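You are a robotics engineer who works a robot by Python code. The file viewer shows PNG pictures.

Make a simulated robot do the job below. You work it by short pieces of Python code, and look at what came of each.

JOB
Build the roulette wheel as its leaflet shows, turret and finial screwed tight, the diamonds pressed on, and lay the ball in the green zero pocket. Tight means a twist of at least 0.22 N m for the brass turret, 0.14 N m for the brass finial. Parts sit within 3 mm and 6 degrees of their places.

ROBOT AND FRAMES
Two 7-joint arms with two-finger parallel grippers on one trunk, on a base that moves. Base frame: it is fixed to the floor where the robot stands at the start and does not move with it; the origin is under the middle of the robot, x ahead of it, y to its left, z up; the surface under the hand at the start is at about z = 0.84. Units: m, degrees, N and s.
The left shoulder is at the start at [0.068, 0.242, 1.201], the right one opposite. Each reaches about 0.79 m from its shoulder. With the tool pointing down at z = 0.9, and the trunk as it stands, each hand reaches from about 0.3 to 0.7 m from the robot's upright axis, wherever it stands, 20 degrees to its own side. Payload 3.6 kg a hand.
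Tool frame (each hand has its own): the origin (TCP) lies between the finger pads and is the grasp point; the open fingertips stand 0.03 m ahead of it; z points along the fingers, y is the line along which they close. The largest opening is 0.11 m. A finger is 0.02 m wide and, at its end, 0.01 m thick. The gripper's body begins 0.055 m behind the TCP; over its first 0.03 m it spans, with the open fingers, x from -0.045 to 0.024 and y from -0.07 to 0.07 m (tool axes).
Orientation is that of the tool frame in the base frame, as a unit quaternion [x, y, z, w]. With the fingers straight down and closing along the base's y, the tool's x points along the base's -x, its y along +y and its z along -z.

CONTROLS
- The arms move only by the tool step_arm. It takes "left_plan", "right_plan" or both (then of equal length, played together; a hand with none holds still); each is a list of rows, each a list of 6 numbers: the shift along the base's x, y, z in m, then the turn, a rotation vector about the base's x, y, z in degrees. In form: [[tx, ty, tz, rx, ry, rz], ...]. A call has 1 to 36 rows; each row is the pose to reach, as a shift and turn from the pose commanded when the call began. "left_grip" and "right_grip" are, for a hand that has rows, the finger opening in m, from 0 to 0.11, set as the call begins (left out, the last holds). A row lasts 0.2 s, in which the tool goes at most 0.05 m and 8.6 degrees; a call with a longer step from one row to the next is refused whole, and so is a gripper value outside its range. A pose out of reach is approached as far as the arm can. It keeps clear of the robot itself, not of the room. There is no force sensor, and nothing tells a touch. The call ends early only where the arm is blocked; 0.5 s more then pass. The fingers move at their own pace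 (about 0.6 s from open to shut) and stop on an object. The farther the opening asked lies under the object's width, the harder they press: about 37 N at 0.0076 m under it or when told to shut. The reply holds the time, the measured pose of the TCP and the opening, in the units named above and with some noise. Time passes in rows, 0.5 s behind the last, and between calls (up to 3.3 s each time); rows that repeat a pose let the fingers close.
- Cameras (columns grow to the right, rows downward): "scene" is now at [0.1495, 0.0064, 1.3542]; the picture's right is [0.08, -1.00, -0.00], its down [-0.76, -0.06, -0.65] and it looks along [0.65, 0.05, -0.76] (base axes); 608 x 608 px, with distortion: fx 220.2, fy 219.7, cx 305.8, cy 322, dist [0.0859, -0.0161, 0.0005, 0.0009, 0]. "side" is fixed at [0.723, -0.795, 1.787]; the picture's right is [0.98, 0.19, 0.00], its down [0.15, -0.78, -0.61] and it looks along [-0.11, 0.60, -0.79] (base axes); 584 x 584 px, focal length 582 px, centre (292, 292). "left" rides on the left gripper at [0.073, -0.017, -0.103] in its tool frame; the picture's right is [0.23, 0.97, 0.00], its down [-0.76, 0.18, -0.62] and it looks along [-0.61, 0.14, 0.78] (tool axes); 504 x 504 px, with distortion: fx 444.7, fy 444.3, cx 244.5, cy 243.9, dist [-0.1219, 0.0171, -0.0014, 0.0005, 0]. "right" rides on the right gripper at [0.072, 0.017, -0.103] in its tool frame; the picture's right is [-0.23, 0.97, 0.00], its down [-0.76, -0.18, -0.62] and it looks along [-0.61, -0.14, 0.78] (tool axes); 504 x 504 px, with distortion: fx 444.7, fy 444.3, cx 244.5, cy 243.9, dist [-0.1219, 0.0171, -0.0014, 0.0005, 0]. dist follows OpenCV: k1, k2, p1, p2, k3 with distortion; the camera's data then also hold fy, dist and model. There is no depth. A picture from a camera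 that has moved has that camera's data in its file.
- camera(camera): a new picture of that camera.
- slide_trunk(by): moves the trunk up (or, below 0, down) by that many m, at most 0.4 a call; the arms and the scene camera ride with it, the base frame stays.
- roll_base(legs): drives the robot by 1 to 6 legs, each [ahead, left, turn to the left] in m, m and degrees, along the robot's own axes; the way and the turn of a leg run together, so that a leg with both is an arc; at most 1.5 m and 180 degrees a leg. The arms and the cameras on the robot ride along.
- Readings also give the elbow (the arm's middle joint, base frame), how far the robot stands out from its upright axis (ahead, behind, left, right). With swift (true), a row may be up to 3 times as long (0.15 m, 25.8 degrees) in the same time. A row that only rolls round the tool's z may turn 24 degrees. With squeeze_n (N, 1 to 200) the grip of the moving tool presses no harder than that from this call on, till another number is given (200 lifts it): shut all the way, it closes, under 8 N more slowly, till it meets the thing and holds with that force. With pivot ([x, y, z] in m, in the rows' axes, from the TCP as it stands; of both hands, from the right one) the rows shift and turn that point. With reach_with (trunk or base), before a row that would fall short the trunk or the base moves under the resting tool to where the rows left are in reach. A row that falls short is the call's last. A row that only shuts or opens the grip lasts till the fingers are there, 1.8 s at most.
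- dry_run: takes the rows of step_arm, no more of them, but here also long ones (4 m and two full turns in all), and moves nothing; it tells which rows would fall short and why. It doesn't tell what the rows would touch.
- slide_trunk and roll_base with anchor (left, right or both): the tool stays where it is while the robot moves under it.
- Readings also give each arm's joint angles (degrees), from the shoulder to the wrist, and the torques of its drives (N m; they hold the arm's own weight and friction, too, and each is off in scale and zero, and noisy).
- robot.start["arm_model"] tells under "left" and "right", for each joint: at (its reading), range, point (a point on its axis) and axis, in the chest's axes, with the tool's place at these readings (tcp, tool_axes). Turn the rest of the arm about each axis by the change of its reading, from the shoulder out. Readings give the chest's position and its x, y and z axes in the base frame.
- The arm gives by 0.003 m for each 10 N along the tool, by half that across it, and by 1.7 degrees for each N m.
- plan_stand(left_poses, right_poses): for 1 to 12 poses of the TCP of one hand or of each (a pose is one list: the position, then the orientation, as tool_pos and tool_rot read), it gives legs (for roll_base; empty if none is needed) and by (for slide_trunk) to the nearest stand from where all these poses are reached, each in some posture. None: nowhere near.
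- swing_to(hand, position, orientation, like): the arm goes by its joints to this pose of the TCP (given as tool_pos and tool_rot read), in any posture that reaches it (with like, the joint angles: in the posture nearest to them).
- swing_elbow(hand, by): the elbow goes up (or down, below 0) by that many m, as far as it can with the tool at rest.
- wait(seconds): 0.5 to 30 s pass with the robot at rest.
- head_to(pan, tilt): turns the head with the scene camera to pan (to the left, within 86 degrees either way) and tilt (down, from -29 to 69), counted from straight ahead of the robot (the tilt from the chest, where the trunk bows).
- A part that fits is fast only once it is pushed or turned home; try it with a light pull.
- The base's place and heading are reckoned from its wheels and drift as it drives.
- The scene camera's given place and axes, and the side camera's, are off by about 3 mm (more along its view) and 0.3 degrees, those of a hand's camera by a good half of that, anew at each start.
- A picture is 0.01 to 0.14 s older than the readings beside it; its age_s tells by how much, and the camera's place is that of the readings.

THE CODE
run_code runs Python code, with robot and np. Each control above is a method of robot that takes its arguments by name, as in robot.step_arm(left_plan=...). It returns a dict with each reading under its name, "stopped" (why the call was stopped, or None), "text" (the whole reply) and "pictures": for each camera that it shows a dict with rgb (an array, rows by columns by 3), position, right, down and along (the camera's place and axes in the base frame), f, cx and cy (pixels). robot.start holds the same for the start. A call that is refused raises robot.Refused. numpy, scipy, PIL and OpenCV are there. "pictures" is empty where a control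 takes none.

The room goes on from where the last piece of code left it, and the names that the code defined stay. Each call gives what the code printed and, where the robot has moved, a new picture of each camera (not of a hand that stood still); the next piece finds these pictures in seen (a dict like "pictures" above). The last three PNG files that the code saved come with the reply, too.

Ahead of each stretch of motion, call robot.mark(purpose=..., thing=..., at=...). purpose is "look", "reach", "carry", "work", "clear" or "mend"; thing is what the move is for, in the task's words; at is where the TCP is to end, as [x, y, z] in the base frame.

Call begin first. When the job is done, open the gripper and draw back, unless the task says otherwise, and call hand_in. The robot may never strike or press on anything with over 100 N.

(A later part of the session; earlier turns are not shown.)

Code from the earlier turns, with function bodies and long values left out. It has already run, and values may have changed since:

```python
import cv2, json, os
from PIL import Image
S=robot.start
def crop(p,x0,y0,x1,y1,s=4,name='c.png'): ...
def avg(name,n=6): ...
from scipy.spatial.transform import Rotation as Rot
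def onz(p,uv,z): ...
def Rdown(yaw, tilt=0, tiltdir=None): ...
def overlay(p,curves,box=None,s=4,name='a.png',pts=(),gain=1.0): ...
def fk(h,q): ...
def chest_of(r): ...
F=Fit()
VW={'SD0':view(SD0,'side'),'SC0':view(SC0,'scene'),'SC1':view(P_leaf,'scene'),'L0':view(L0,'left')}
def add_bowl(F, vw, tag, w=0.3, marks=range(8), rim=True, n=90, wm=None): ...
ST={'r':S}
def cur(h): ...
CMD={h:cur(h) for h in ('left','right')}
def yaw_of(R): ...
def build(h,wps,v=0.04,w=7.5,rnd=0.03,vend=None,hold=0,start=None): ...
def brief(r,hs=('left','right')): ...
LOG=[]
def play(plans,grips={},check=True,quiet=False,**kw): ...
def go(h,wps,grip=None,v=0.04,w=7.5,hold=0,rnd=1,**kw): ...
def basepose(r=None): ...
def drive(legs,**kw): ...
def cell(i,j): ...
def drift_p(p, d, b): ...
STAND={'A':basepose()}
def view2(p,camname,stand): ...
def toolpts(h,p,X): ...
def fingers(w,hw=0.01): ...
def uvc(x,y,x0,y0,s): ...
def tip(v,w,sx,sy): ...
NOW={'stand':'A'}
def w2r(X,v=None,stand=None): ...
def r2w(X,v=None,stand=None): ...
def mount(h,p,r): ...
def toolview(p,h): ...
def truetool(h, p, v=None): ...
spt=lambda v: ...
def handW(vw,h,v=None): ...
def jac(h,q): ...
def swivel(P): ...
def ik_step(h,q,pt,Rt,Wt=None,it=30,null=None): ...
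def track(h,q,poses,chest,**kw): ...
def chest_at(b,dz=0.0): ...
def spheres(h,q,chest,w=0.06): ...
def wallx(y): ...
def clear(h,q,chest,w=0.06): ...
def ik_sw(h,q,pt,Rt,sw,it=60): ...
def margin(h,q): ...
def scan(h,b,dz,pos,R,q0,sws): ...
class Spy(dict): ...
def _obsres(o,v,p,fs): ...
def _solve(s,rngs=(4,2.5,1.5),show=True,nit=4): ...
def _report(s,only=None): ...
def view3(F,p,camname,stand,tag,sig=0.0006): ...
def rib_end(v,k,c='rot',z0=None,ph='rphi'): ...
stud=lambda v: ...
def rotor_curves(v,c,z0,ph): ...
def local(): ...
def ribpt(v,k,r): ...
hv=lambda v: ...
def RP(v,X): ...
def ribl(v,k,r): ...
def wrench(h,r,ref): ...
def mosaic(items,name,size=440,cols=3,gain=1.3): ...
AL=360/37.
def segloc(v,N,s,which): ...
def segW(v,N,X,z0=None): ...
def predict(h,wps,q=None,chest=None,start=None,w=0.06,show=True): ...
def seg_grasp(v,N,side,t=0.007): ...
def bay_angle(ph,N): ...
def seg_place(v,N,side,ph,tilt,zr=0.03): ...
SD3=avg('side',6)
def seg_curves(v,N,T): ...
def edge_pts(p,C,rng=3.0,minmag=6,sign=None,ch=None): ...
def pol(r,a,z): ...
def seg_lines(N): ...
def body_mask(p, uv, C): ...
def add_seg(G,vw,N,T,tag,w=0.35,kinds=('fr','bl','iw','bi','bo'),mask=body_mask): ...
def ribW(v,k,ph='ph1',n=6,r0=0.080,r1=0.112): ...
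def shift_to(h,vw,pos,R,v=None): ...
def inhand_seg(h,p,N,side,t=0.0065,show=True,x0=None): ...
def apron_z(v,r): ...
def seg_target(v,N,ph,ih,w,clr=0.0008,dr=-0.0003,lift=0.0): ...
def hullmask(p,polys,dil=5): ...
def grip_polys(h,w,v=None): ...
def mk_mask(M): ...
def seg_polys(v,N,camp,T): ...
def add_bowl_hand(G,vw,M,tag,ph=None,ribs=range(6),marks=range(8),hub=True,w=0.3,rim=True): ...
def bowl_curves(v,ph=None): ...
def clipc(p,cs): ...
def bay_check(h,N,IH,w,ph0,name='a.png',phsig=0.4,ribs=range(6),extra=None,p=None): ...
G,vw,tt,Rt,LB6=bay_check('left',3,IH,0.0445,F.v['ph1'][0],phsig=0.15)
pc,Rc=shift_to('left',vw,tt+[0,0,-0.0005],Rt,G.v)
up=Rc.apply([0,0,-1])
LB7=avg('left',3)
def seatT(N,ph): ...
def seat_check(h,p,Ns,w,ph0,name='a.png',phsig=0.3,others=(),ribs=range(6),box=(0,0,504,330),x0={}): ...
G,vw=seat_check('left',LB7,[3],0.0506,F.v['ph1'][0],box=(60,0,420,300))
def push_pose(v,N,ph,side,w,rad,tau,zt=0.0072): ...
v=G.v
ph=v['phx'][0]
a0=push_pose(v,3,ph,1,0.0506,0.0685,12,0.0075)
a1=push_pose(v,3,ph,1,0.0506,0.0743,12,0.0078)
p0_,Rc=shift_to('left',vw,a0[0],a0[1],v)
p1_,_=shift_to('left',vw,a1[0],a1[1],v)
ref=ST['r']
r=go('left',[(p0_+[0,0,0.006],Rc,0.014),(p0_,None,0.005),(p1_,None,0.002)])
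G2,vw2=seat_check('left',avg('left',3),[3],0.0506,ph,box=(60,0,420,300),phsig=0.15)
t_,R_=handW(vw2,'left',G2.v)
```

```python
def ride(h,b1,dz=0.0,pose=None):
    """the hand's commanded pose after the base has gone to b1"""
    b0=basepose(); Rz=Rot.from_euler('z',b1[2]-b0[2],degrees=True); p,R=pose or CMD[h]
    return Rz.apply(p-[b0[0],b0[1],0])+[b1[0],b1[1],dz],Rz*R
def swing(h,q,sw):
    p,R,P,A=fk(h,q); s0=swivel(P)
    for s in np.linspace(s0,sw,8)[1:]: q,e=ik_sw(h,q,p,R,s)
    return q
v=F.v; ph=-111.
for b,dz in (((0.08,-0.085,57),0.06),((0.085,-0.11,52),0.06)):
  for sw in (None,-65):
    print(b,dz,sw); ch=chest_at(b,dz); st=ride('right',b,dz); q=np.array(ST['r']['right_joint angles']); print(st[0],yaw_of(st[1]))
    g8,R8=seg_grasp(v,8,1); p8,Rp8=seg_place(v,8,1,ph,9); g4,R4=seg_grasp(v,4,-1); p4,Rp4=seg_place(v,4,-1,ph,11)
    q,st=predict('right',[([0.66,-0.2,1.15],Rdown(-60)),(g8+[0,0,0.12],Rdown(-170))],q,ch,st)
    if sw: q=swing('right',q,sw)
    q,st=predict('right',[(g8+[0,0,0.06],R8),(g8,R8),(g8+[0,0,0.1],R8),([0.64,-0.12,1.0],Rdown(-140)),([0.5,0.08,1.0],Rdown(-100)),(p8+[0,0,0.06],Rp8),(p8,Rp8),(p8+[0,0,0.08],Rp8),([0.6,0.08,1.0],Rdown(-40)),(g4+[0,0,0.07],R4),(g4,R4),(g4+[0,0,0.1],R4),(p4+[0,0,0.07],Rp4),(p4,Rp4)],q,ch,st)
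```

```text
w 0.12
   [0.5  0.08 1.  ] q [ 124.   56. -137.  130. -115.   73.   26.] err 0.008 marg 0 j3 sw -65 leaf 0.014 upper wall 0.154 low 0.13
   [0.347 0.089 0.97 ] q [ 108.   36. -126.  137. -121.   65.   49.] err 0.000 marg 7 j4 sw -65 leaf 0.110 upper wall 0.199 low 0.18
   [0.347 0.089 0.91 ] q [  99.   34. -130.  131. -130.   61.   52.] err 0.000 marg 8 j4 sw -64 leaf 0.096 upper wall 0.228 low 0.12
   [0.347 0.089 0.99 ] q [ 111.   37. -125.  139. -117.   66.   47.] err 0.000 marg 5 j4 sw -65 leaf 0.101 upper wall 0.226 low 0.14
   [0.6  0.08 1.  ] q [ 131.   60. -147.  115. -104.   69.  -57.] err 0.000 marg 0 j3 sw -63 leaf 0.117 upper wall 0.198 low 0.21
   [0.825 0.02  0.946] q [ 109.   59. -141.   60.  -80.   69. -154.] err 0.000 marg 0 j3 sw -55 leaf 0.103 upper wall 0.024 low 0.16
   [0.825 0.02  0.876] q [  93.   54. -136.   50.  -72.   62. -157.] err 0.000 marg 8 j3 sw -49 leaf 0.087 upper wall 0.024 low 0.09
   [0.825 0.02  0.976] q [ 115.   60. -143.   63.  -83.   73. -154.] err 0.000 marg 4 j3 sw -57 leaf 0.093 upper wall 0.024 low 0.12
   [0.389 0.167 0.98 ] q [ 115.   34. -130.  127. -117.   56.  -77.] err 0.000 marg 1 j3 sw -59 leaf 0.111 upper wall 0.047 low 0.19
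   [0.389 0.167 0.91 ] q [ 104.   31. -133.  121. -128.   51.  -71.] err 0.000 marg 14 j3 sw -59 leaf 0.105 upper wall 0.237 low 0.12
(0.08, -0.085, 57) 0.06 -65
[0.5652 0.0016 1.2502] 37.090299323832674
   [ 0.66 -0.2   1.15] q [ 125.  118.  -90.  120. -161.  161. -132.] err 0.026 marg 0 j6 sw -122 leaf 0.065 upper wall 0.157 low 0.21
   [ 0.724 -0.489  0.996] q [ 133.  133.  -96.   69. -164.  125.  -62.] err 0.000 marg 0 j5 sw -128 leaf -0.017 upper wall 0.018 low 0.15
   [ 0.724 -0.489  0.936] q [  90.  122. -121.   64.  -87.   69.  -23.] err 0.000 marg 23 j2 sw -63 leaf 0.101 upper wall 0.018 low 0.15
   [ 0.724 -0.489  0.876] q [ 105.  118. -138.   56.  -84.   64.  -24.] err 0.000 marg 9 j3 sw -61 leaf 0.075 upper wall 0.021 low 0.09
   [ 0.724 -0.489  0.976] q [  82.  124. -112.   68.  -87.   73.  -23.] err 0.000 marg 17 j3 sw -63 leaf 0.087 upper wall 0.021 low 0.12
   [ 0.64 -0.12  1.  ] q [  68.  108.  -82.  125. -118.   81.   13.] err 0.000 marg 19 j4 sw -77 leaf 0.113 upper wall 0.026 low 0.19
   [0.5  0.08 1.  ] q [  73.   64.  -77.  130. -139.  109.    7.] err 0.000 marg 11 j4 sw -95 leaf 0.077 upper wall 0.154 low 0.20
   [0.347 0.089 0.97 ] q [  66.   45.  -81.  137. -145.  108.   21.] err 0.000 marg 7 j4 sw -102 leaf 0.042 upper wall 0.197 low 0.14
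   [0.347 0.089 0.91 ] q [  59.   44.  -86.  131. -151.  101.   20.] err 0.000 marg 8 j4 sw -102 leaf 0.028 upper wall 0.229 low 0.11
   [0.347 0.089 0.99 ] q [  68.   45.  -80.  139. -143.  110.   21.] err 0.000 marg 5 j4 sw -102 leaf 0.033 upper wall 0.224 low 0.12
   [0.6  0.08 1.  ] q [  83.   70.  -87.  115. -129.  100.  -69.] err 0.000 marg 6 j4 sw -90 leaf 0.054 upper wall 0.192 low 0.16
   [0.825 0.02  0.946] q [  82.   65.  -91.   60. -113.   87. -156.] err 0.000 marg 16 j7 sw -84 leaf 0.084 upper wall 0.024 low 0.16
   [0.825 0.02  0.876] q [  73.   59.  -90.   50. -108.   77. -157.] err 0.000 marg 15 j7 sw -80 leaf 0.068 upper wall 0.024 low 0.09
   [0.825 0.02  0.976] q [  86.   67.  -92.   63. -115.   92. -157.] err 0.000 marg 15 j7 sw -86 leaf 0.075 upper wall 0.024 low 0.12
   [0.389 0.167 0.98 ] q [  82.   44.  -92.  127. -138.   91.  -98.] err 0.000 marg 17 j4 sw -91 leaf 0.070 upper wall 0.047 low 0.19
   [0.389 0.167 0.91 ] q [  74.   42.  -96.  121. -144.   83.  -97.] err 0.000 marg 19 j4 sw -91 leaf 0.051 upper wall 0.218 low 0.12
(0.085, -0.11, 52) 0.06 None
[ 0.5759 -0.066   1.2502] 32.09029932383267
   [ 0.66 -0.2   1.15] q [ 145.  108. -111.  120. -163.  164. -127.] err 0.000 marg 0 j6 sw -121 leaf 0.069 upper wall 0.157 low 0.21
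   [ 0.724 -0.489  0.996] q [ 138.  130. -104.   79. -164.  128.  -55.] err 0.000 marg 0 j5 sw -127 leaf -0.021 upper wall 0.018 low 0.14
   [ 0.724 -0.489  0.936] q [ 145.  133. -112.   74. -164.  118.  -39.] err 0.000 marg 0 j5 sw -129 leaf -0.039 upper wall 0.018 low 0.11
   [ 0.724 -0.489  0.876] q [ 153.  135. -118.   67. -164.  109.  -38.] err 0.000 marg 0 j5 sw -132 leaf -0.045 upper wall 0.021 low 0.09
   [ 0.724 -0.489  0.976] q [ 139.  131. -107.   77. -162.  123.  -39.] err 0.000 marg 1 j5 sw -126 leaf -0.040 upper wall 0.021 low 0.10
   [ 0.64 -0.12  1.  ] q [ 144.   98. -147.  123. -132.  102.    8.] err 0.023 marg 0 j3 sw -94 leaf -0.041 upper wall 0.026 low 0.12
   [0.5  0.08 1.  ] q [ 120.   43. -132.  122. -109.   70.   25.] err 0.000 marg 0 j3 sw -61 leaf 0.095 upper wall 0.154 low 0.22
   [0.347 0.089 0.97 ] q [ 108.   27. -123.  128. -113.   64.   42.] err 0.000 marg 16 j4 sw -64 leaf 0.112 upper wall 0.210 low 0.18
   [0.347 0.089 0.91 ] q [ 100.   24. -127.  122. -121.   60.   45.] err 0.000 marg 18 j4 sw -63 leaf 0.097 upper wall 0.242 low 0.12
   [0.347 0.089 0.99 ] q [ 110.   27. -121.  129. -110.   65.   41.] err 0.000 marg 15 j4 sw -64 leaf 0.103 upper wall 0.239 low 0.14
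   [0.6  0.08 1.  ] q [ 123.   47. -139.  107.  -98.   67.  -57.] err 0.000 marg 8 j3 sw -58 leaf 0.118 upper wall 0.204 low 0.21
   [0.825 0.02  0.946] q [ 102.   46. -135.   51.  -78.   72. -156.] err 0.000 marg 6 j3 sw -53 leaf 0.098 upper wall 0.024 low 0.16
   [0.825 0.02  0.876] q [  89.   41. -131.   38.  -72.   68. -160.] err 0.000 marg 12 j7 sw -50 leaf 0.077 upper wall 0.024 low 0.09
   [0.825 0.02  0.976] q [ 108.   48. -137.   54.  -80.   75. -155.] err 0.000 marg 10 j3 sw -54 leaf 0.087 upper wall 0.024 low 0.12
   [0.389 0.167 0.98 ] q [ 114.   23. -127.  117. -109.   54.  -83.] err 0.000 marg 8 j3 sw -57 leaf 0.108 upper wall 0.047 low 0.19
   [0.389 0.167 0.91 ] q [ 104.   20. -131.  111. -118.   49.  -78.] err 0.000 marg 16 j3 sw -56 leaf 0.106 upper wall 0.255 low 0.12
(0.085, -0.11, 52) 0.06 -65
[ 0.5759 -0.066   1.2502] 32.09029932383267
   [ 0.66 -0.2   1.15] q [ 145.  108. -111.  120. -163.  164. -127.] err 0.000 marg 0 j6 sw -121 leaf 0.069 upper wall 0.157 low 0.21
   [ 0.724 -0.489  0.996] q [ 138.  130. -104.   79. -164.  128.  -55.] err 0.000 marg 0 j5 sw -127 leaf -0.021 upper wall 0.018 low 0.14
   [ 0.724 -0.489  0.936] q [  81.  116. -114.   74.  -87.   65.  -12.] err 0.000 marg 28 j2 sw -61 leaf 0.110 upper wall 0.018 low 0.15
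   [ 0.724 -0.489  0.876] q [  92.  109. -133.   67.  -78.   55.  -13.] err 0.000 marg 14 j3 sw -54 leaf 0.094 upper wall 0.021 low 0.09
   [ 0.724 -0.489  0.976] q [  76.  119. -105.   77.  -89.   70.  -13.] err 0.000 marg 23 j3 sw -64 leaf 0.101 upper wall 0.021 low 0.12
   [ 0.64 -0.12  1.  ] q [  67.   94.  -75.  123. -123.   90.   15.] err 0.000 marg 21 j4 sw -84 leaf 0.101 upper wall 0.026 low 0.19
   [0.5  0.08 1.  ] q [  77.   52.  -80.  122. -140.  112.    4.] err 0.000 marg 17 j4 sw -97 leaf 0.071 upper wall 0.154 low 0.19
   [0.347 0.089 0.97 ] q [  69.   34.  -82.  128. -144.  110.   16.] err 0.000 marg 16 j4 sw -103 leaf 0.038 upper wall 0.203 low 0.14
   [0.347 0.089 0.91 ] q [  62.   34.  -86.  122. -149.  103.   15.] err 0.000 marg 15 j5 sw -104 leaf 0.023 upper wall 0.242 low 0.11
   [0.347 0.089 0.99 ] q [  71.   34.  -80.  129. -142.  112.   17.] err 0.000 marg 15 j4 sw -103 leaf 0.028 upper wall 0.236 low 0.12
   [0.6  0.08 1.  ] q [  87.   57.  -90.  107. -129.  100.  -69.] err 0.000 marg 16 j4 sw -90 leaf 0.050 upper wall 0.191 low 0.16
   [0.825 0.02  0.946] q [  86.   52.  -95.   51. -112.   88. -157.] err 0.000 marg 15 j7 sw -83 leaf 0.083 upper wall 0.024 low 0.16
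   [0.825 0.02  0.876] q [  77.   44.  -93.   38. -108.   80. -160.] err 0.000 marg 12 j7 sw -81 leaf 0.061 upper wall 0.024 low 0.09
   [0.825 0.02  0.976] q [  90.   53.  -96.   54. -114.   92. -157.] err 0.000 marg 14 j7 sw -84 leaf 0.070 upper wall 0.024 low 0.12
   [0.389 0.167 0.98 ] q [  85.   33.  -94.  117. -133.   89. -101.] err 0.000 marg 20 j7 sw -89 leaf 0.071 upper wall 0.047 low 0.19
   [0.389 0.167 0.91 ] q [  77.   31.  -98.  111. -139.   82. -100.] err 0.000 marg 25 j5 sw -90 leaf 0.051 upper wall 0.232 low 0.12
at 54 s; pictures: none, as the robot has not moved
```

```python
def summary(h,wps,q,chest,start,w=0.06):
    st=start; out=[]
    for wp in wps:
        en=(np.array(wp[0],float),wp[1] if wp[1] is not None else st[1])
        o=track(h,q,build(h,[en],v=0.03,w=8,rnd=0,start=st),chest); q=o[-1][0]; st=en
        cl=min(clear(h,x[0],chest,w)[0] for x in o); mg=min(margin(h,x[0]) for x in o); e=max(x[1] for x in o)
        out.append('%d/%dj%d%s'%(cl*1000,mg[0],mg[1],'!' if e>0.002 else ''))
    print('   ',' '.join(out),'end',q.round(0)); return q,st
def solve_sw(h,pos,R,chest,sw,q0):
    c,C=chest; return ik_sw(h,np.array(q0,float),C.T@(np.array(pos)-c),C.T@R.as_matrix(),sw,it=100)
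g6,R6=seg_grasp(v,6,1); p6,Rp6=seg_place(v,6,1,ph,10); print(yaw_of(R6),yaw_of(Rp6))
g6b,R6b=seg_grasp(v,6,-1); p6b,Rp6b=seg_place(v,6,-1,ph,10)
seq=[(g8,R8),(g8+[0,0,0.1],R8),([0.64,-0.12,1.0],Rdown(-140)),([0.5,0.08,1.0],Rdown(-100)),(p8+[0,0,0.06],Rp8),(p8,Rp8),(p8+[0,0,0.08],Rp8),([0.6,0.08,1.0],Rdown(-40)),(g4+[0,0,0.07],R4),(g4,R4),(g4+[0,0,0.1],R4),(p4+[0,0,0.07],Rp4),(p4,Rp4),(p4+[0,0,0.08],Rp4),(g6+[0,0,0.1],R6),(g6,R6),(g6+[0,0,0.1],R6),(p6+[0,0,0.07],Rp6),(p6,Rp6)]
for b,dz in (((0.085,-0.11,52),0.06),((0.09,-0.10,54),0.09),((0.095,-0.10,47),0.07)):
    ch=chest_at(b,dz); print(b,dz)
    for sw in (-60,-72,-80):
        q,e=solve_sw('right',g8+[0,0,0.07],R8,ch,sw,[105,118,-138,60,-84,64,-24]); print('  ',sw,q.round(0))
        summary('right',seq,q,ch,(g8+[0,0,0.07],R8))
```

```text
17.461749088462994 76.29729729729729
(0.085, -0.11, 52) 0.06
   -60 [  78.  116. -112.   75.  -86.   65.  -12.]
    94/14j3 101/23j3 101/21j4 68/16j4 35/15j4 19/13j5 26/14j4 48/15j4 82/14j7 60/11j7 69/13j7 69/20j7 49/24j5 56/26j5 70/19j2 71/12j2 72/15j2 73/15j7 74/17j7 end [  93.   46. -117.  116. -139.   86. -152.]
   -72 [  92.  119. -114.   75.  -99.   74.  -12.]
    77/12j3 86/20j3 99/21j4 84/16j4 54/15j4 38/18j4 45/14j4 67/15j4 86/16j7 65/12j7 74/14j7 85/21j7 64/28j4 72/26j4 85/18j2 75/11j2 78/14j2 73/19j7 74/21j3 end [ 100.   43. -126.  116. -134.   79. -147.]
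   -80 [ 100.  121. -115.   75. -108.   80.  -14.]
    55/13j3 64/20j3 95/21j4 91/16j4 67/15j4 50/18j4 58/14j4 80/15j4 89/16j7 68/12j7 78/14j7 95/22j7 74/28j4 82/26j4 95/18j2 78/11j2 82/13j2 73/17j3 74/15j3 end [ 104.   40. -131.  116. -131.   74. -144.]
(0.09, -0.1, 54) 0.09
   -60 [  88.  118. -122.   71.  -86.   63.  -15.]
    105/0j3 117/10j3 132/20j4 101/14j4 68/14j4 49/14j5 57/12j4 81/13j4 111/18j7 88/14j7 97/16j7 99/24j7 79/22j5 87/24j4 101/23j2 91/16j2 95/19j2 73/20j4 74/22j4 end [  93.   47. -124.  116. -141.   79. -145.]
   -72 [  99.  121. -122.   71.  -99.   71.  -15.]
    80/4j3 93/12j3 128/20j4 115/14j4 87/14j4 70/17j4 78/12j4 100/13j4 116/19j7 93/14j7 103/17j7 116/24j4 94/26j4 103/24j4 118/22j2 97/16j2 103/18j2 73/14j3 74/13j3 end [ 100.   42. -134.  116. -136.   72. -139.]
   -80 [ 106.  124. -122.   71. -108.   77.  -17.]
    59/7j3 72/14j3 111/20j4 117/14j4 99/14j4 82/17j4 90/12j4 113/13j4 119/19j7 96/14j7 107/17j7 126/23j3 104/26j4 113/24j4 127/21j2 102/15j2 108/17j2 73/8j3 74/7j3 end [ 104.   39. -139.  116. -133.   66. -134.]
(0.095, -0.1, 47) 0.07
   -60 [  75.  111. -109.   76.  -87.   64.   -9.]
    105/17j3 110/25j3 103/22j4 78/18j4 46/18j4 26/15j5 35/16j5 59/18j4 90/15j7 66/9j7 76/12j7 81/21j7 60/26j5 68/28j5 83/10j2 84/0j2! 84/4j2 73/17j2 74/19j7 end [  95.   38. -121.  113. -137.   82. -150.]
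   -72 [  93.  114. -115.   76. -100.   73.  -10.]
    90/8j3 96/18j3 105/22j4 95/18j4 66/18j4 49/21j4 56/17j4 79/18j4 95/16j7 70/10j7 81/13j7 97/22j7 75/31j4 84/29j4 97/10j2 86/0j2! 87/4j2 73/16j2 74/18j3 end [ 100.   34. -128.  113. -132.   75. -145.]
   -80 [ 103.  116. -118.   76. -109.   79.  -11.]
    69/6j3 75/15j3 98/22j4 103/18j4 79/18j4 61/21j4 69/17j4 92/18j4 98/16j7 72/10j7 83/13j7 107/23j7 84/31j4 93/29j4 104/9j2 87/0j2! 89/3j2 73/15j2 74/14j3 end [ 104.   32. -133.  113. -129.   71. -142.]
at 54 s; pictures: none, as the robot has not moved
```

```python
for L in (S,LOG[3],LOG[-12],LOG[-6],LOG[-1]):
    print(L['t'],L['chest position'],np.array(L['chest position'])[0]-L['robot x, y, heading'][0],round(np.degrees(np.arcsin(L['chest axes'][2][0])),2),L['trunk travel left (down, up)'])
W_SD=VW['SD0'](F.v)
for uv in [(0,499),(243,48),(470,80),(440,356),(415,584),(130,27)]: print(uv,onz(W_SD,uv,0.839 if uv[1]!=27 else 0))
crop(SD3,380,200,520,584,3,'a.png')
```

```text
0.0 [0.05, -0.0003, 1.2045] 0.051000000000000004 7.65 [-0.317, 0.446]
11.4 [0.1234, 0.0335, 1.2029] 0.0504 7.65 [-0.317, 0.446]
34.0 [0.1236, 0.0333, 1.2042] 0.050699999999999995 7.63 [-0.317, 0.446]
47.5 [0.1214, 0.0339, 1.2092] 0.0484 7.42 [-0.317, 0.446]
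54.1 [0.1215, 0.0341, 1.2092] 0.0485 7.43 [-0.322, 0.442]
(0, 499) [ 0.205  -0.5878  0.839 ]
(243, 48) [0.2738 0.7868 0.839 ]
(470, 80) [0.9438 0.7432 0.839 ]
(440, 356) [ 0.8919 -0.1865  0.839 ]
(415, 584) [ 0.8692 -0.5889  0.839 ]
(130, 27) [-0.8336  2.2874  0.    ]
at 54 s; pictures: a.png
```

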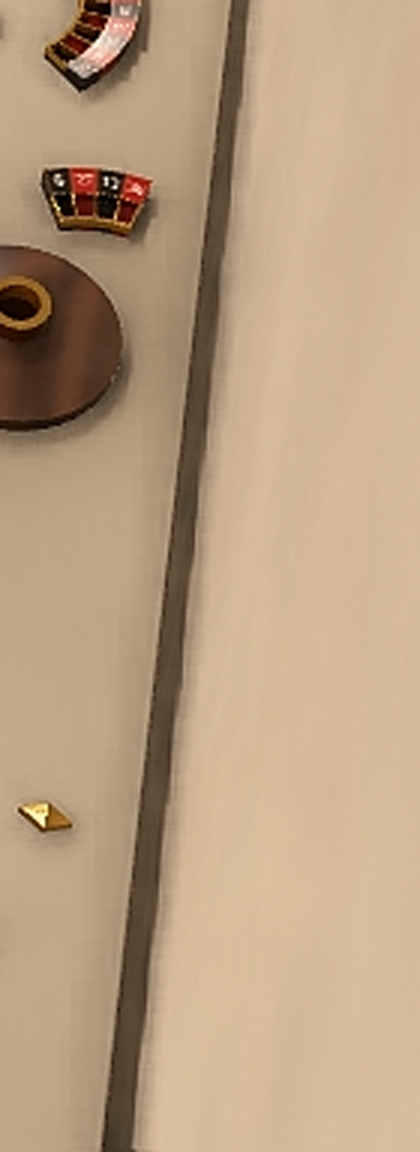

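```python
def chest_at(b,dz=0.0):
    bow=max(0,7.65-44*dz); Rz=Rot.from_euler('z',b[2],degrees=True).as_matrix()
    return np.array([b[0],b[1],1.2043+dz])+Rz@np.array([0.38*np.sin(np.radians(bow)),0,0]),Rz@Rot.from_euler('y',bow,degrees=True).as_matrix()
def leg_to(b1):
    b0=basepose(); th=np.radians(b1[2]-b0[2]); d=Rot.from_euler('z',-b0[2],degrees=True).apply([b1[0]-b0[0],b1[1]-b0[1],0])[:2]
    V=np.eye(2) if abs(th)<1e-6 else np.array([[np.sin(th),-(1-np.cos(th))],[1-np.cos(th),np.sin(th)]])/th
    a=np.linalg.solve(V,d); return [float(a[0]),float(a[1]),float(np.degrees(th))]
bR=(0.095,-0.075,57); ch=chest_at(bR,0.075)
for sw in (-70,-76):
    q,e=solve_sw('right',g8+[0,0,0.07],R8,ch,sw,[105,118,-138,60,-84,64,-24]); print('  ',sw,q.round(0))
    summary('right',seq,q,ch,(g8+[0,0,0.07],R8))
print(leg_to(bR))
p,Rc=CMD['left']; inw=-pol(1,bay_angle(-111,3),0)
park=np.array([0.44,0.235,1.02])
robot.mark(purpose="clear", thing="pocket segment with the zero", at=list(park))
r=go('left',[(p+inw*0.002+[0,0,0.002],None,0.003),(p+inw*0.006+[0,0,0.02],None,0.015),(p+inw*0.02+[0,0,0.08],None,0.035),(park,Rdown(-15))],v=0.045,squeeze_n=200)
SCA5=avg('scene',4); SD4=avg('side',5)
```

```text
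-70 [  96.  125. -120.   67. -100.   75.  -21.]
    63/9j3 77/16j3 119/18j2 102/12j4 75/9j4 59/12j4 66/7j4 88/9j4 104/18j7 86/15j7 95/17j7 102/19j4 82/21j4 90/19j4 105/25j4 92/25j2 97/27j2 73/16j4 74/15j3 end [  97.   51. -132.  121. -139.   76. -142.]
   -76 [ 101.  126. -119.   67. -106.   79.  -22.]
    50/12j3 62/18j3 104/16j2 107/12j4 84/9j4 68/12j4 75/7j4 97/9j4 106/19j7 89/16j7 98/17j7 110/19j4 90/21j4 99/19j4 112/25j4 96/25j2 102/26j2 73/10j3 74/10j3 end [ 101.   49. -137.  121. -137.   72. -138.]
[-0.03430486123195681, -0.1110301689825485, 56.9]
left pos [0.4385 0.235  1.0213] yaw -15.3 z-axis [ 0.002  0.002 -1.   ] w 0.0507 err mm [-1.5  0.   1.3] 
   q [110.1, 53.0, -103.1, 131.8, 124.2, -99.5, 93.0] tau [9.98, -1.5, 6.46, -0.98, 0.05, -0.07, -0.01] elbow [0.3478, 0.5094, 1.2435]
t 56.8 base [0.073, 0.0342, 0.1] chest [0.1215, 0.0339, 1.2088] stopped: None
at 57 s; pictures: scene, left, side
```

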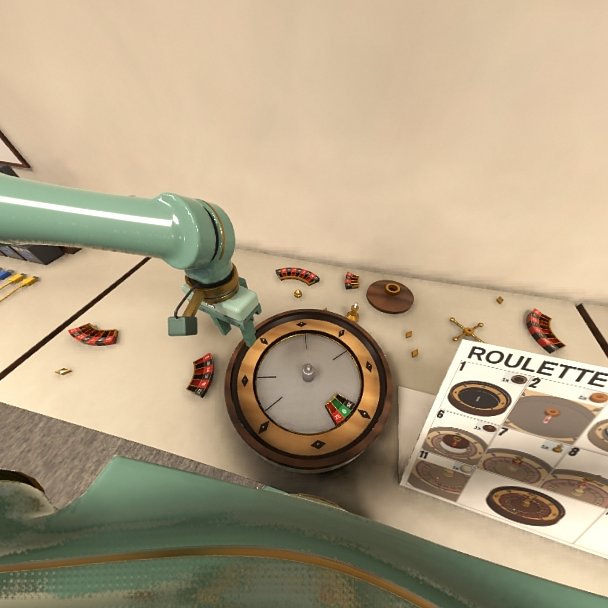

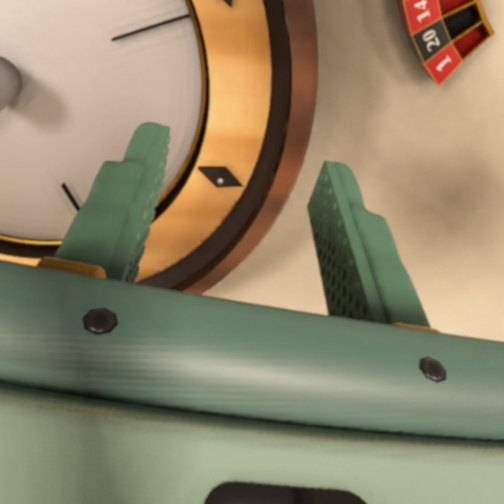

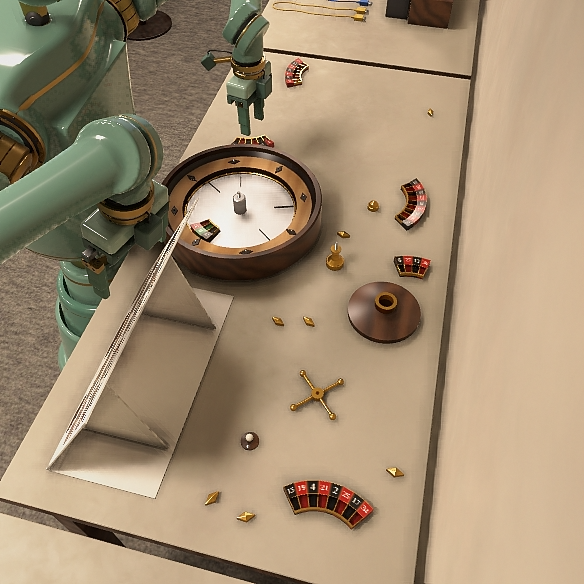

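```python
def trunk(by):
    r=robot.slide_trunk(by=by); ST['r']=r; LOG.append({k:v for k,v in r.items() if k!='pictures'})
    for h in CMD: CMD[h]=cur(h)
    print('chest',r['chest position'],'bow',round(np.degrees(np.arcsin(r['chest axes'][2][0])),2),r['stopped']); return r
def head(pan,tilt):
    r=robot.head_to(pan=pan,tilt=tilt); ST['r']=r; return r
LB8=avg('left',3)
robot.mark(purpose="reach", thing="8-pocket segment", at=list(g8))
trunk(0.075)
bR=(0.095,-0.088,55)
r=drive([leg_to(bR)])
head(-32,55)
```

```text
chest [0.1029, 0.0336, 1.2847] bow 4.3 None
left pos [0.1458 0.3232 1.0936] yaw 39.3 z-axis [-0.003  0.003 -1.   ] w 0.0507 err mm [0. 0. 0.] 
   q [107.9, 51.3, -105.5, 127.3, 123.5, -97.5, 89.0] tau [10.34, -1.92, 7.0, -0.89, 0.0, 0.02, -0.05] elbow [-0.131, 0.3918, 1.3256]
right pos [ 0.5849 -0.0269  1.2656] yaw 34.6 z-axis [-0.172 -0.118 -0.978] w 0.1098 err mm [0. 0. 0.] 
   q [144.7, 70.4, -117.6, 111.0, -111.6, 141.0, -172.4] tau [8.11, -6.18, 6.75, -2.04, 0.12, 0.03, -0.01] elbow [0.6081, -0.2807, 1.3783]
t 61.4 base [0.0966, -0.0913, 54.5] chest [0.1147, -0.068, 1.2858] stopped: None
at 63 s; pictures: scene, right, left, side
```

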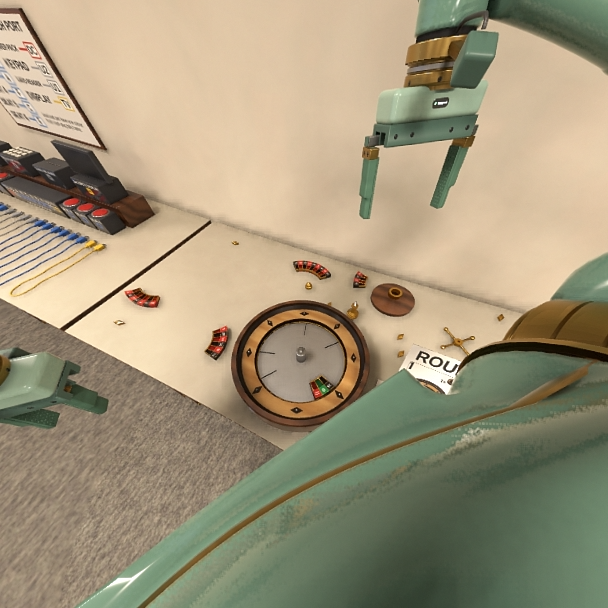

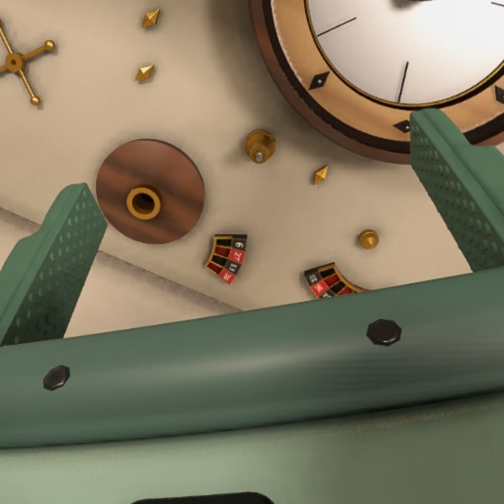

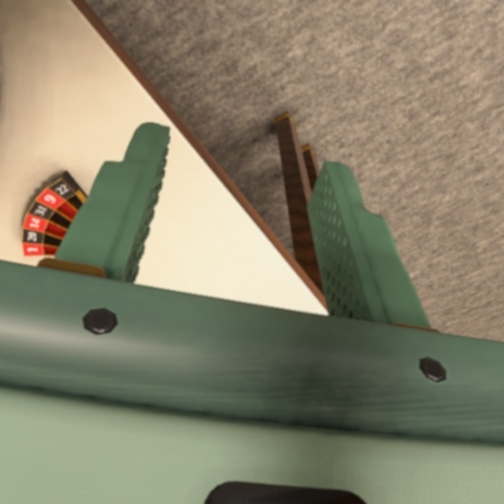

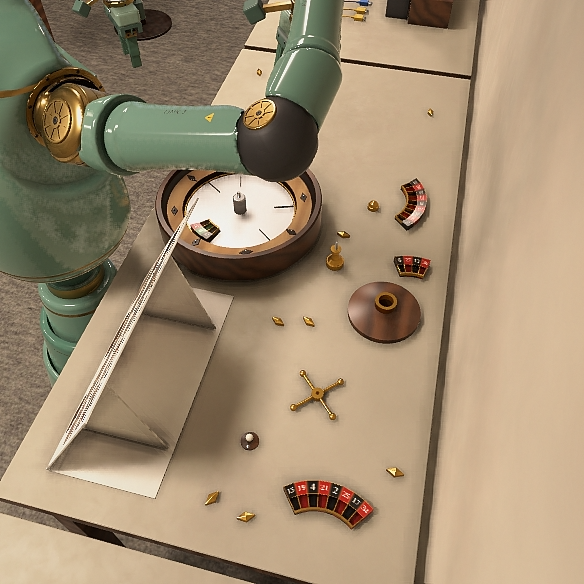

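```python
def new_stand(name,prev):
    STAND[name]=basepose(); NOW['stand']=name; F.par('d_'+name,F.v['d_'+prev],[0.006,0.006,0.012])
new_stand('R','A')
SCR=avg('scene',6); RR0=avg('right',5); LR0=avg('left',3)
VW['SCR']=view3(F,SCR,'scene','R','SCR',0.0008); VW['RR0']=view3(F,RR0,'right','R','RR0',0.0008)
v=F.v
tvr=toolview(RR0,'right')
overlay(tvr(v),fingers(0.1098),(0,90,504,290),2.6,'a.png',gain=1.3)
p=VW['SCR'](v); overlay(p,bowl_curves(v,'ph1'),(225,290,385,440),6,'b.png')
p=VW['RR0'](v); overlay(p,clipc(p,bowl_curves(v,'ph1')+seg_curves(v,4,lambda X:segW(v,4,X))[:2]+seg_curves(v,9,lambda X:segW(v,9,X))[:2]),(0,0,504,320),2.6,'c.png',pts=[v['crs']])
```

```text
at 63 s; pictures: a.png, b.png, c.png
```

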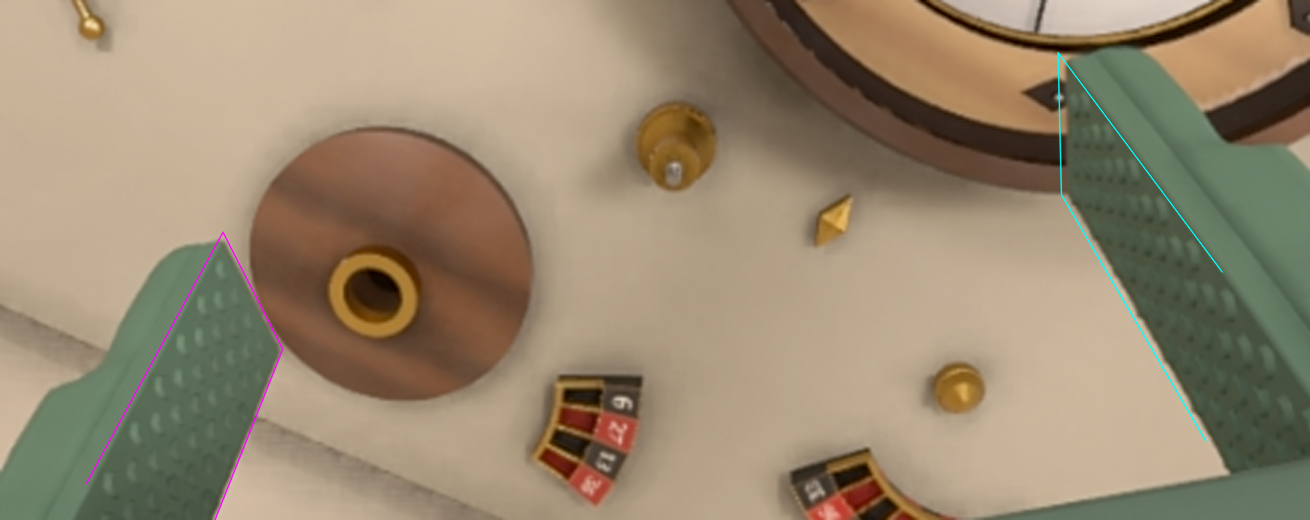

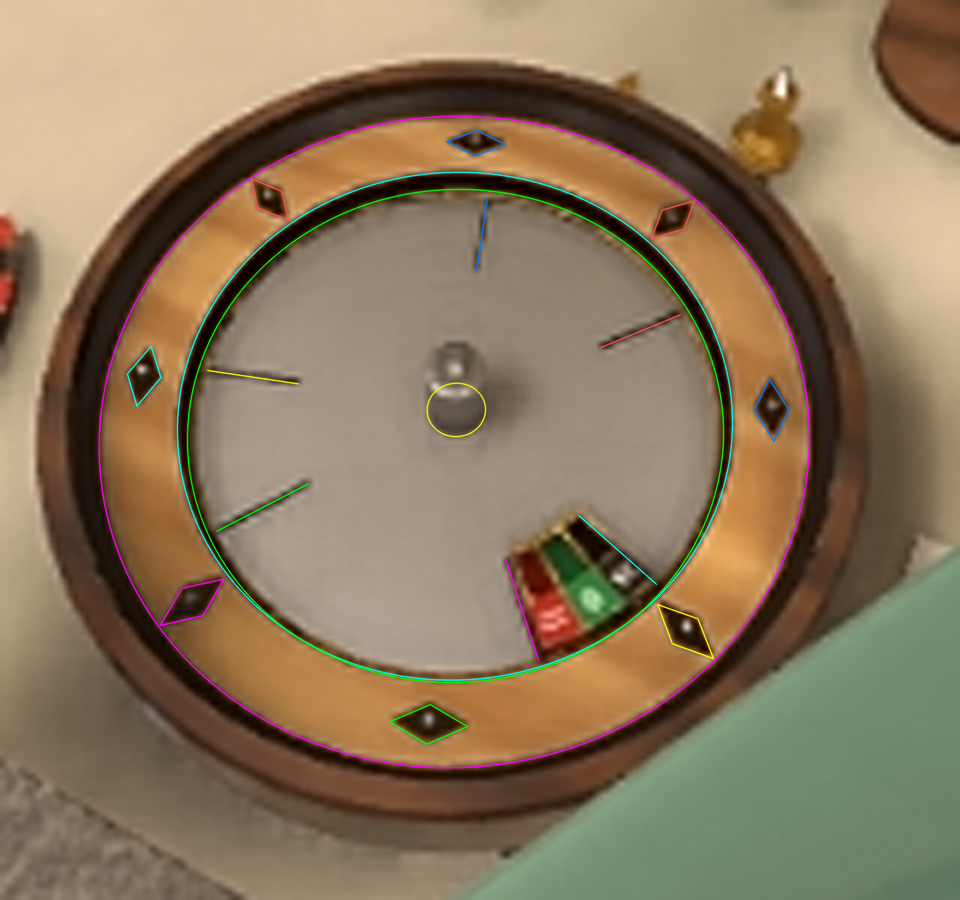

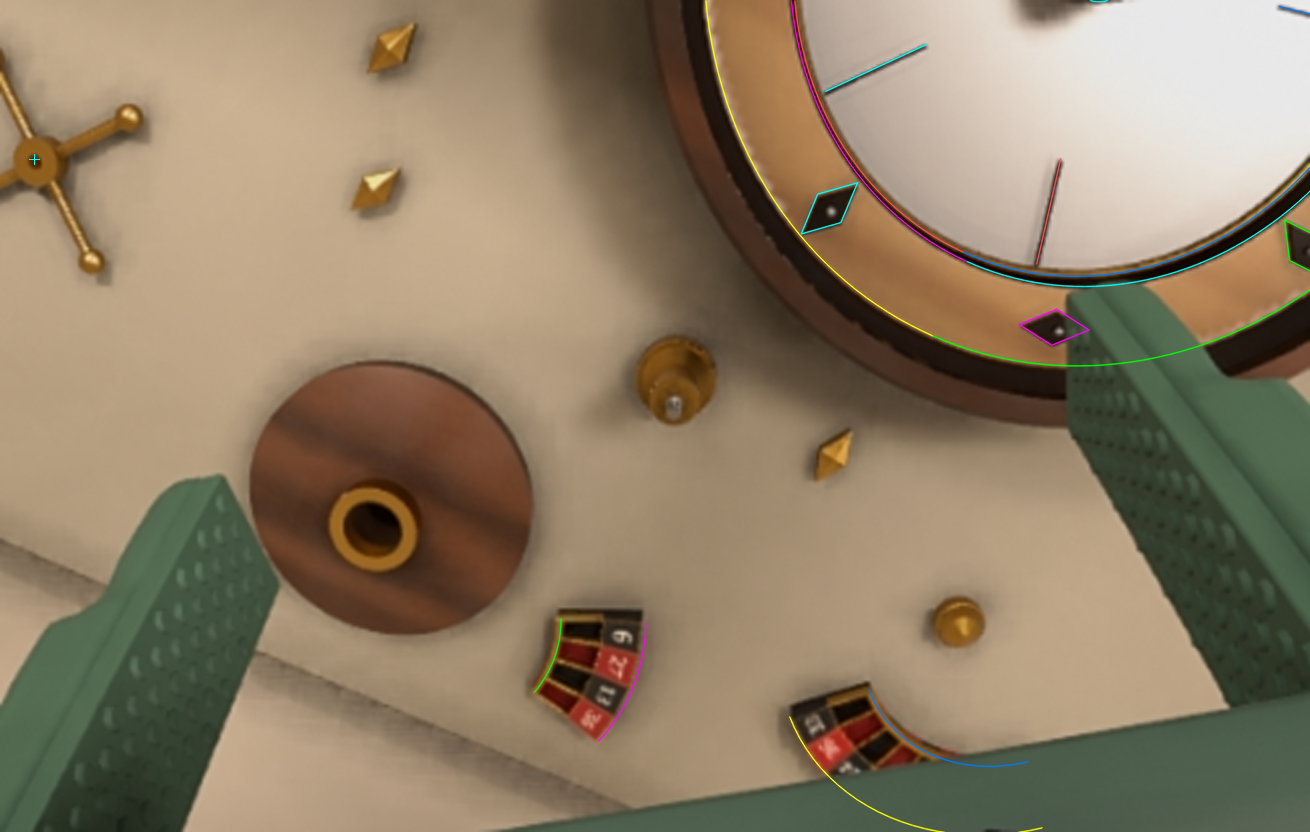

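```python
F.par('fgr',[0.0097,0.0301,0.0005,0.0],[0.0002,0.0003,0.0004,0.0003])
def tipr(v,w,sx,sy): g=v['fgr']; return np.array([g[3]+sx*g[0],sy*(w/2+g[2]),g[1]])
for sx,sy,x,y in [(1,-1,222,474),(-1,-1,280,583),(1,1,1067,294),(-1,1,1068,431)]:
    F.point(tvr,lambda v,sx=sx,sy=sy:tipr(v,0.1098,sx,sy),uvc(x,y,0,0,2.6),w=0.7,tag='tipr')
add_bowl(F,VW['SCR'],'SCR')
for k in (2,3,4,5): F.edge(VW['SCR'],lambda v,k=k:ribW(v,k),w=0.3,ch='dark',minmag=15,tag='SCRrb')
M=hullmask(RR0,grip_polys('right',0.1098)); add_bowl_hand(F,VW['RR0'],M,'RR0','ph1')
F.point(VW['RR0'],lambda v:v['crs'],uvc(35,161,0,0,2.6),tag='crs')
for N,pts in ((4,[(1,'ob',643,610),(1,'ib',558,609),(-1,'ot',597,741),(-1,'it',533,692)]),(9,[(-1,'ob',790,707),(-1,'ib',869,682)])):
    for sd,wh,x,y in pts: F.point(VW['RR0'],lambda v,N=N,sd=sd,wh=wh:segW(v,N,segloc(v,N,sd,wh)),uvc(x,y,0,0,2.6),w=0.6,tag='sg%dRR0'%N)
add_seg(F,VW['RR0'],4,lambda v,X:segW(v,4,X),'RR0s',kinds=('fr','iw'),w=0.25)
VW['LB8']=view3(F,LB8,'left','A','LB8',0.0009); add_bowl_hand(F,VW['LB8'],hullmask(LB8,grip_polys('left',0.0507)),'LB8','ph1'); add_seg(F,VW['LB8'],6,lambda v,X:segW(v,6,X),'LB8s',kinds=('fr',),w=0.25)
F.solve((3,1.5,1.2),show=('d_R','c_right','e_right','fgr','S4','S8','S9','S6','ph1','n_RR0')); F.report(('RR0','SCR','tipr','LB8'))
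v=F.v; ch=chest_of(ST['r'])
g8,R8=seg_grasp(v,8,1); hov=w2r(g8)+[0,0,0.085]
qg,e=solve_sw('right',hov,R8,ch,-70,[96,125,-120,67,-100,75,-21]); print(qg.round(1),e)
def swing_check(h,q0,q1,ch):
    for t in np.linspace(0,1,7):
        q=np.array(q0)+(q1-np.array(q0))*t; print('  ',(ch[0]+ch[1]@fk(h,q)[0]).round(3),'leaf %.3f %s wall %.3f'%clear(h,q,ch,0.11)[:3])
swing_check('right',ST['r']['right_joint angles'],qg,ch)
```

```text
c_right [-0.0001 -0.0013 -0.0005 -0.0005 -0.0007  0.0002] +- [0.0019 0.002  0.0017 0.0006 0.0007 0.0008]
e_right [ 0.     -0.0001 -0.0001 -0.0001 -0.0001  0.    ] +- [0.001  0.001  0.001  0.0004 0.0005 0.0005]
S8 [ 0.7168 -0.5848 86.2059] +- [0.0016 0.0013 0.5842]
S4 [ 0.8291 -0.0771 93.0927] +- [0.0017 0.0011 0.8018]
S9 [ 0.7264  0.2117 -3.6217] +- [0.001  0.0009 0.345 ]
S6 [  0.3741   0.4373 -72.5731] +- [0.0009 0.0009 0.329 ]
ph1 [-110.9858] +- [0.1482]
d_R [-0.0005  0.0005 -0.0028] +- [0.001  0.0013 0.0022]
n_RR0 [-0.     -0.      0.      0.0002  0.      0.    ] +- [0.0008 0.0008 0.0008 0.0007 0.0007 0.0007]
fgr [ 0.0097  0.0301  0.0006 -0.    ] +- [0.0001 0.0003 0.0003 0.0003]
 tipr n8 0.08/-0.05; SCRin n80 0.08/+0.04; SCRout n91 0.12/-0.02; SCRrim n74 0.13/-0.00; SCRmk n128 0.13/+0.01; SCRrb n23 0.07/-0.03; RR0in n68 0.14/+0.09; RR0out n58 0.17/+0.17; RR0mk n33 0.19/-0.05; RR0rib n20 0.04/-0.00; RR0siw n12 0.24/-0.24; RR0sfr n15 0.07/-0.07; LB8in n42 0.15/-0.08; LB8out n49 0.43/+0.18; LB8mk n16 0.13/-0.07; LB8rib n10 0.11/+0.11; LB8hub n12 0.56/+0.56; LB8sfr n9 0.25/+0.25;
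[  92.4  122.5 -116.8   73.1 -100.9   74.6  -14.4] 5.9186072675847415e-05
   [ 0.585 -0.026  1.267] leaf 0.141 upper wall 0.208
   [ 0.637 -0.035  1.21 ] leaf 0.137 upper wall 0.156
   [ 0.685 -0.069  1.144] leaf 0.125 upper wall 0.097
   [ 0.724 -0.132  1.075] leaf 0.116 upper wall 0.059
   [ 0.747 -0.225  1.013] leaf 0.108 upper wall 0.029
   [ 0.748 -0.347  0.971] leaf 0.107 upper wall -0.006
   [ 0.725 -0.488  0.961] leaf 0.114 upper wall 0.020
at 63 s; pictures: none, as the robot has not moved
```

```python
def wallx(y): return 0.9025+0.056*y
mid=np.array([0.665,-0.455,1.0]); Rm=Rdown(-150)
for sw in (-70,-75):
    qm,e=solve_sw('right',mid,Rm,ch,sw,qg); print(qm.round(1),e)
    summary('right',[(hov,R8)]+seq,qm,ch,(mid,Rm))
swing_check('right',ST['r']['right_joint angles'],qm,ch)
```

```text
[  82.5  134.3 -107.5   96.9 -105.2   74.8  -36.3] 5.9494871548215755e-06
    111/14j2 74/7j3 87/14j3 121/21j4 109/15j4 82/15j4 65/18j4 72/13j4 95/14j4 109/18j7 85/12j7 95/15j7 110/24j7 89/27j4 97/25j4 111/22j2 93/15j2 97/18j2 73/15j3 74/14j3 end [  97.   43. -132.  116. -134.   73. -141.]
[  87.4  135.4 -107.5   96.9 -110.2   79.6  -37.7] 9.574220147822691e-06
    95/13j2 58/9j3 70/15j3 108/20j2 115/15j4 92/15j4 74/18j4 82/13j4 104/14j4 111/18j7 87/12j7 98/15j7 118/24j7 96/27j4 105/25j4 119/21j2 95/14j2 101/17j2 73/10j3 74/10j3 end [ 100.   41. -137.  116. -132.   68. -138.]
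   [ 0.585 -0.026  1.267] leaf 0.141 upper wall 0.210
   [ 0.626 -0.043  1.205] leaf 0.134 upper wall 0.172
   [ 0.659 -0.081  1.139] leaf 0.121 upper wall 0.127
   [ 0.683 -0.143  1.076] leaf 0.109 upper wall 0.103
   [ 0.693 -0.229  1.026] leaf 0.104 upper wall 0.100
   [ 0.687 -0.335  0.997] leaf 0.103 upper wall 0.086
   [ 0.665 -0.455  1.   ] leaf 0.125 fore wall 0.086
at 63 s; pictures: none, as the robot has not moved
```

```python
def swing_to(h,pos,R,like):
    r=robot.swing_to(hand=h,position=[float(x) for x in pos],orientation=[float(x) for x in R.as_quat()],like=[float(x) for x in like])
    ST['r']=r; LOG.append({k:v for k,v in r.items() if k!='pictures'}); CMD[h]=(np.array(pos,float),R) if not r['stopped'] else cur(h); brief(r,[h]); return r
def safe_go(h,wps,minleaf=0.03,minwall=0.005,w=0.06,**kw):
    q=np.array(ST['r'][h+'_joint angles']); ch=chest_of(ST['r']); o=track(h,q,build(h,wps,v=0.03,w=8),ch)
    cl=[clear(h,x[0],ch,w) for x in o]; a=min(c[0] for c in cl); b=min(c[2] for c in cl); mg=min(margin(h,x[0]) for x in o)
    print('model: leaf %.3f wall %.3f low %.3f margin %.0f j%d'%(a,b,min(c[3] for c in cl),*mg),o[-1][0].round(0))
    assert a>minleaf and b>minwall
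    return go(h,wps,**kw)
mid=np.array([0.678,-0.46,0.997]); Rm=Rdown(-155)
qm,e=solve_sw('right',mid,Rm,ch,-70,qm)
r=swing_to('right',mid,Rm,qm); print(qm.round(1))
hov=w2r(g8)+[0,0,0.06]
r=safe_go('right',[(hov,R8)],grip=0.06,v=0.03)
RR1=avg('right',4); VW['RR1']=view3(F,RR1,'right','R','RR1',0.0009); v=F.v
overlay(VW['RR1'](v),seg_curves(v,8,lambda X:segW(v,8,X)),(60,0,460,320),3.2,'a.png',gain=1.3)
```

```text
right pos [ 0.6782 -0.4613  0.9971] yaw -155.0 z-axis [-0.002  0.002 -1.   ] w 0.1098 err mm [ 0.2 -1.3  0.1] 
   q [79.1, 131.4, -107.5, 93.0, -100.0, 71.8, -32.8] tau [-4.88, 4.67, 6.32, -1.18, -0.16, -0.16, 0.01] elbow [0.4258, -0.4844, 1.3214]
t 65.8 base [0.0965, -0.0912, 54.5] chest [0.1147, -0.0677, 1.2829] stopped: None
[  83.2  132.1 -108.    93.  -104.3   75.   -33.2]
model: leaf 0.112 wall 0.021 low 0.152 margin 16 j2 [  92.  120. -122.   71.  -95.   69.  -14.]
right pos [ 0.7241 -0.4882  0.934 ] yaw 176.2 z-axis [-0.004  0.    -1.   ] w 0.0602 err mm [-0.6 -0.1 -1.9] 
   q [91.0, 119.2, -122.9, 70.5, -93.1, 67.4, -13.8] tau [-4.09, 2.15, 6.02, -1.47, -0.15, -0.25, 0.0] elbow [0.478, -0.4645, 1.2756]
t 67.4 base [0.0965, -0.0912, 54.5] chest [0.1149, -0.0676, 1.2829] stopped: None
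at 67 s; pictures: scene, right, side, a.png
```

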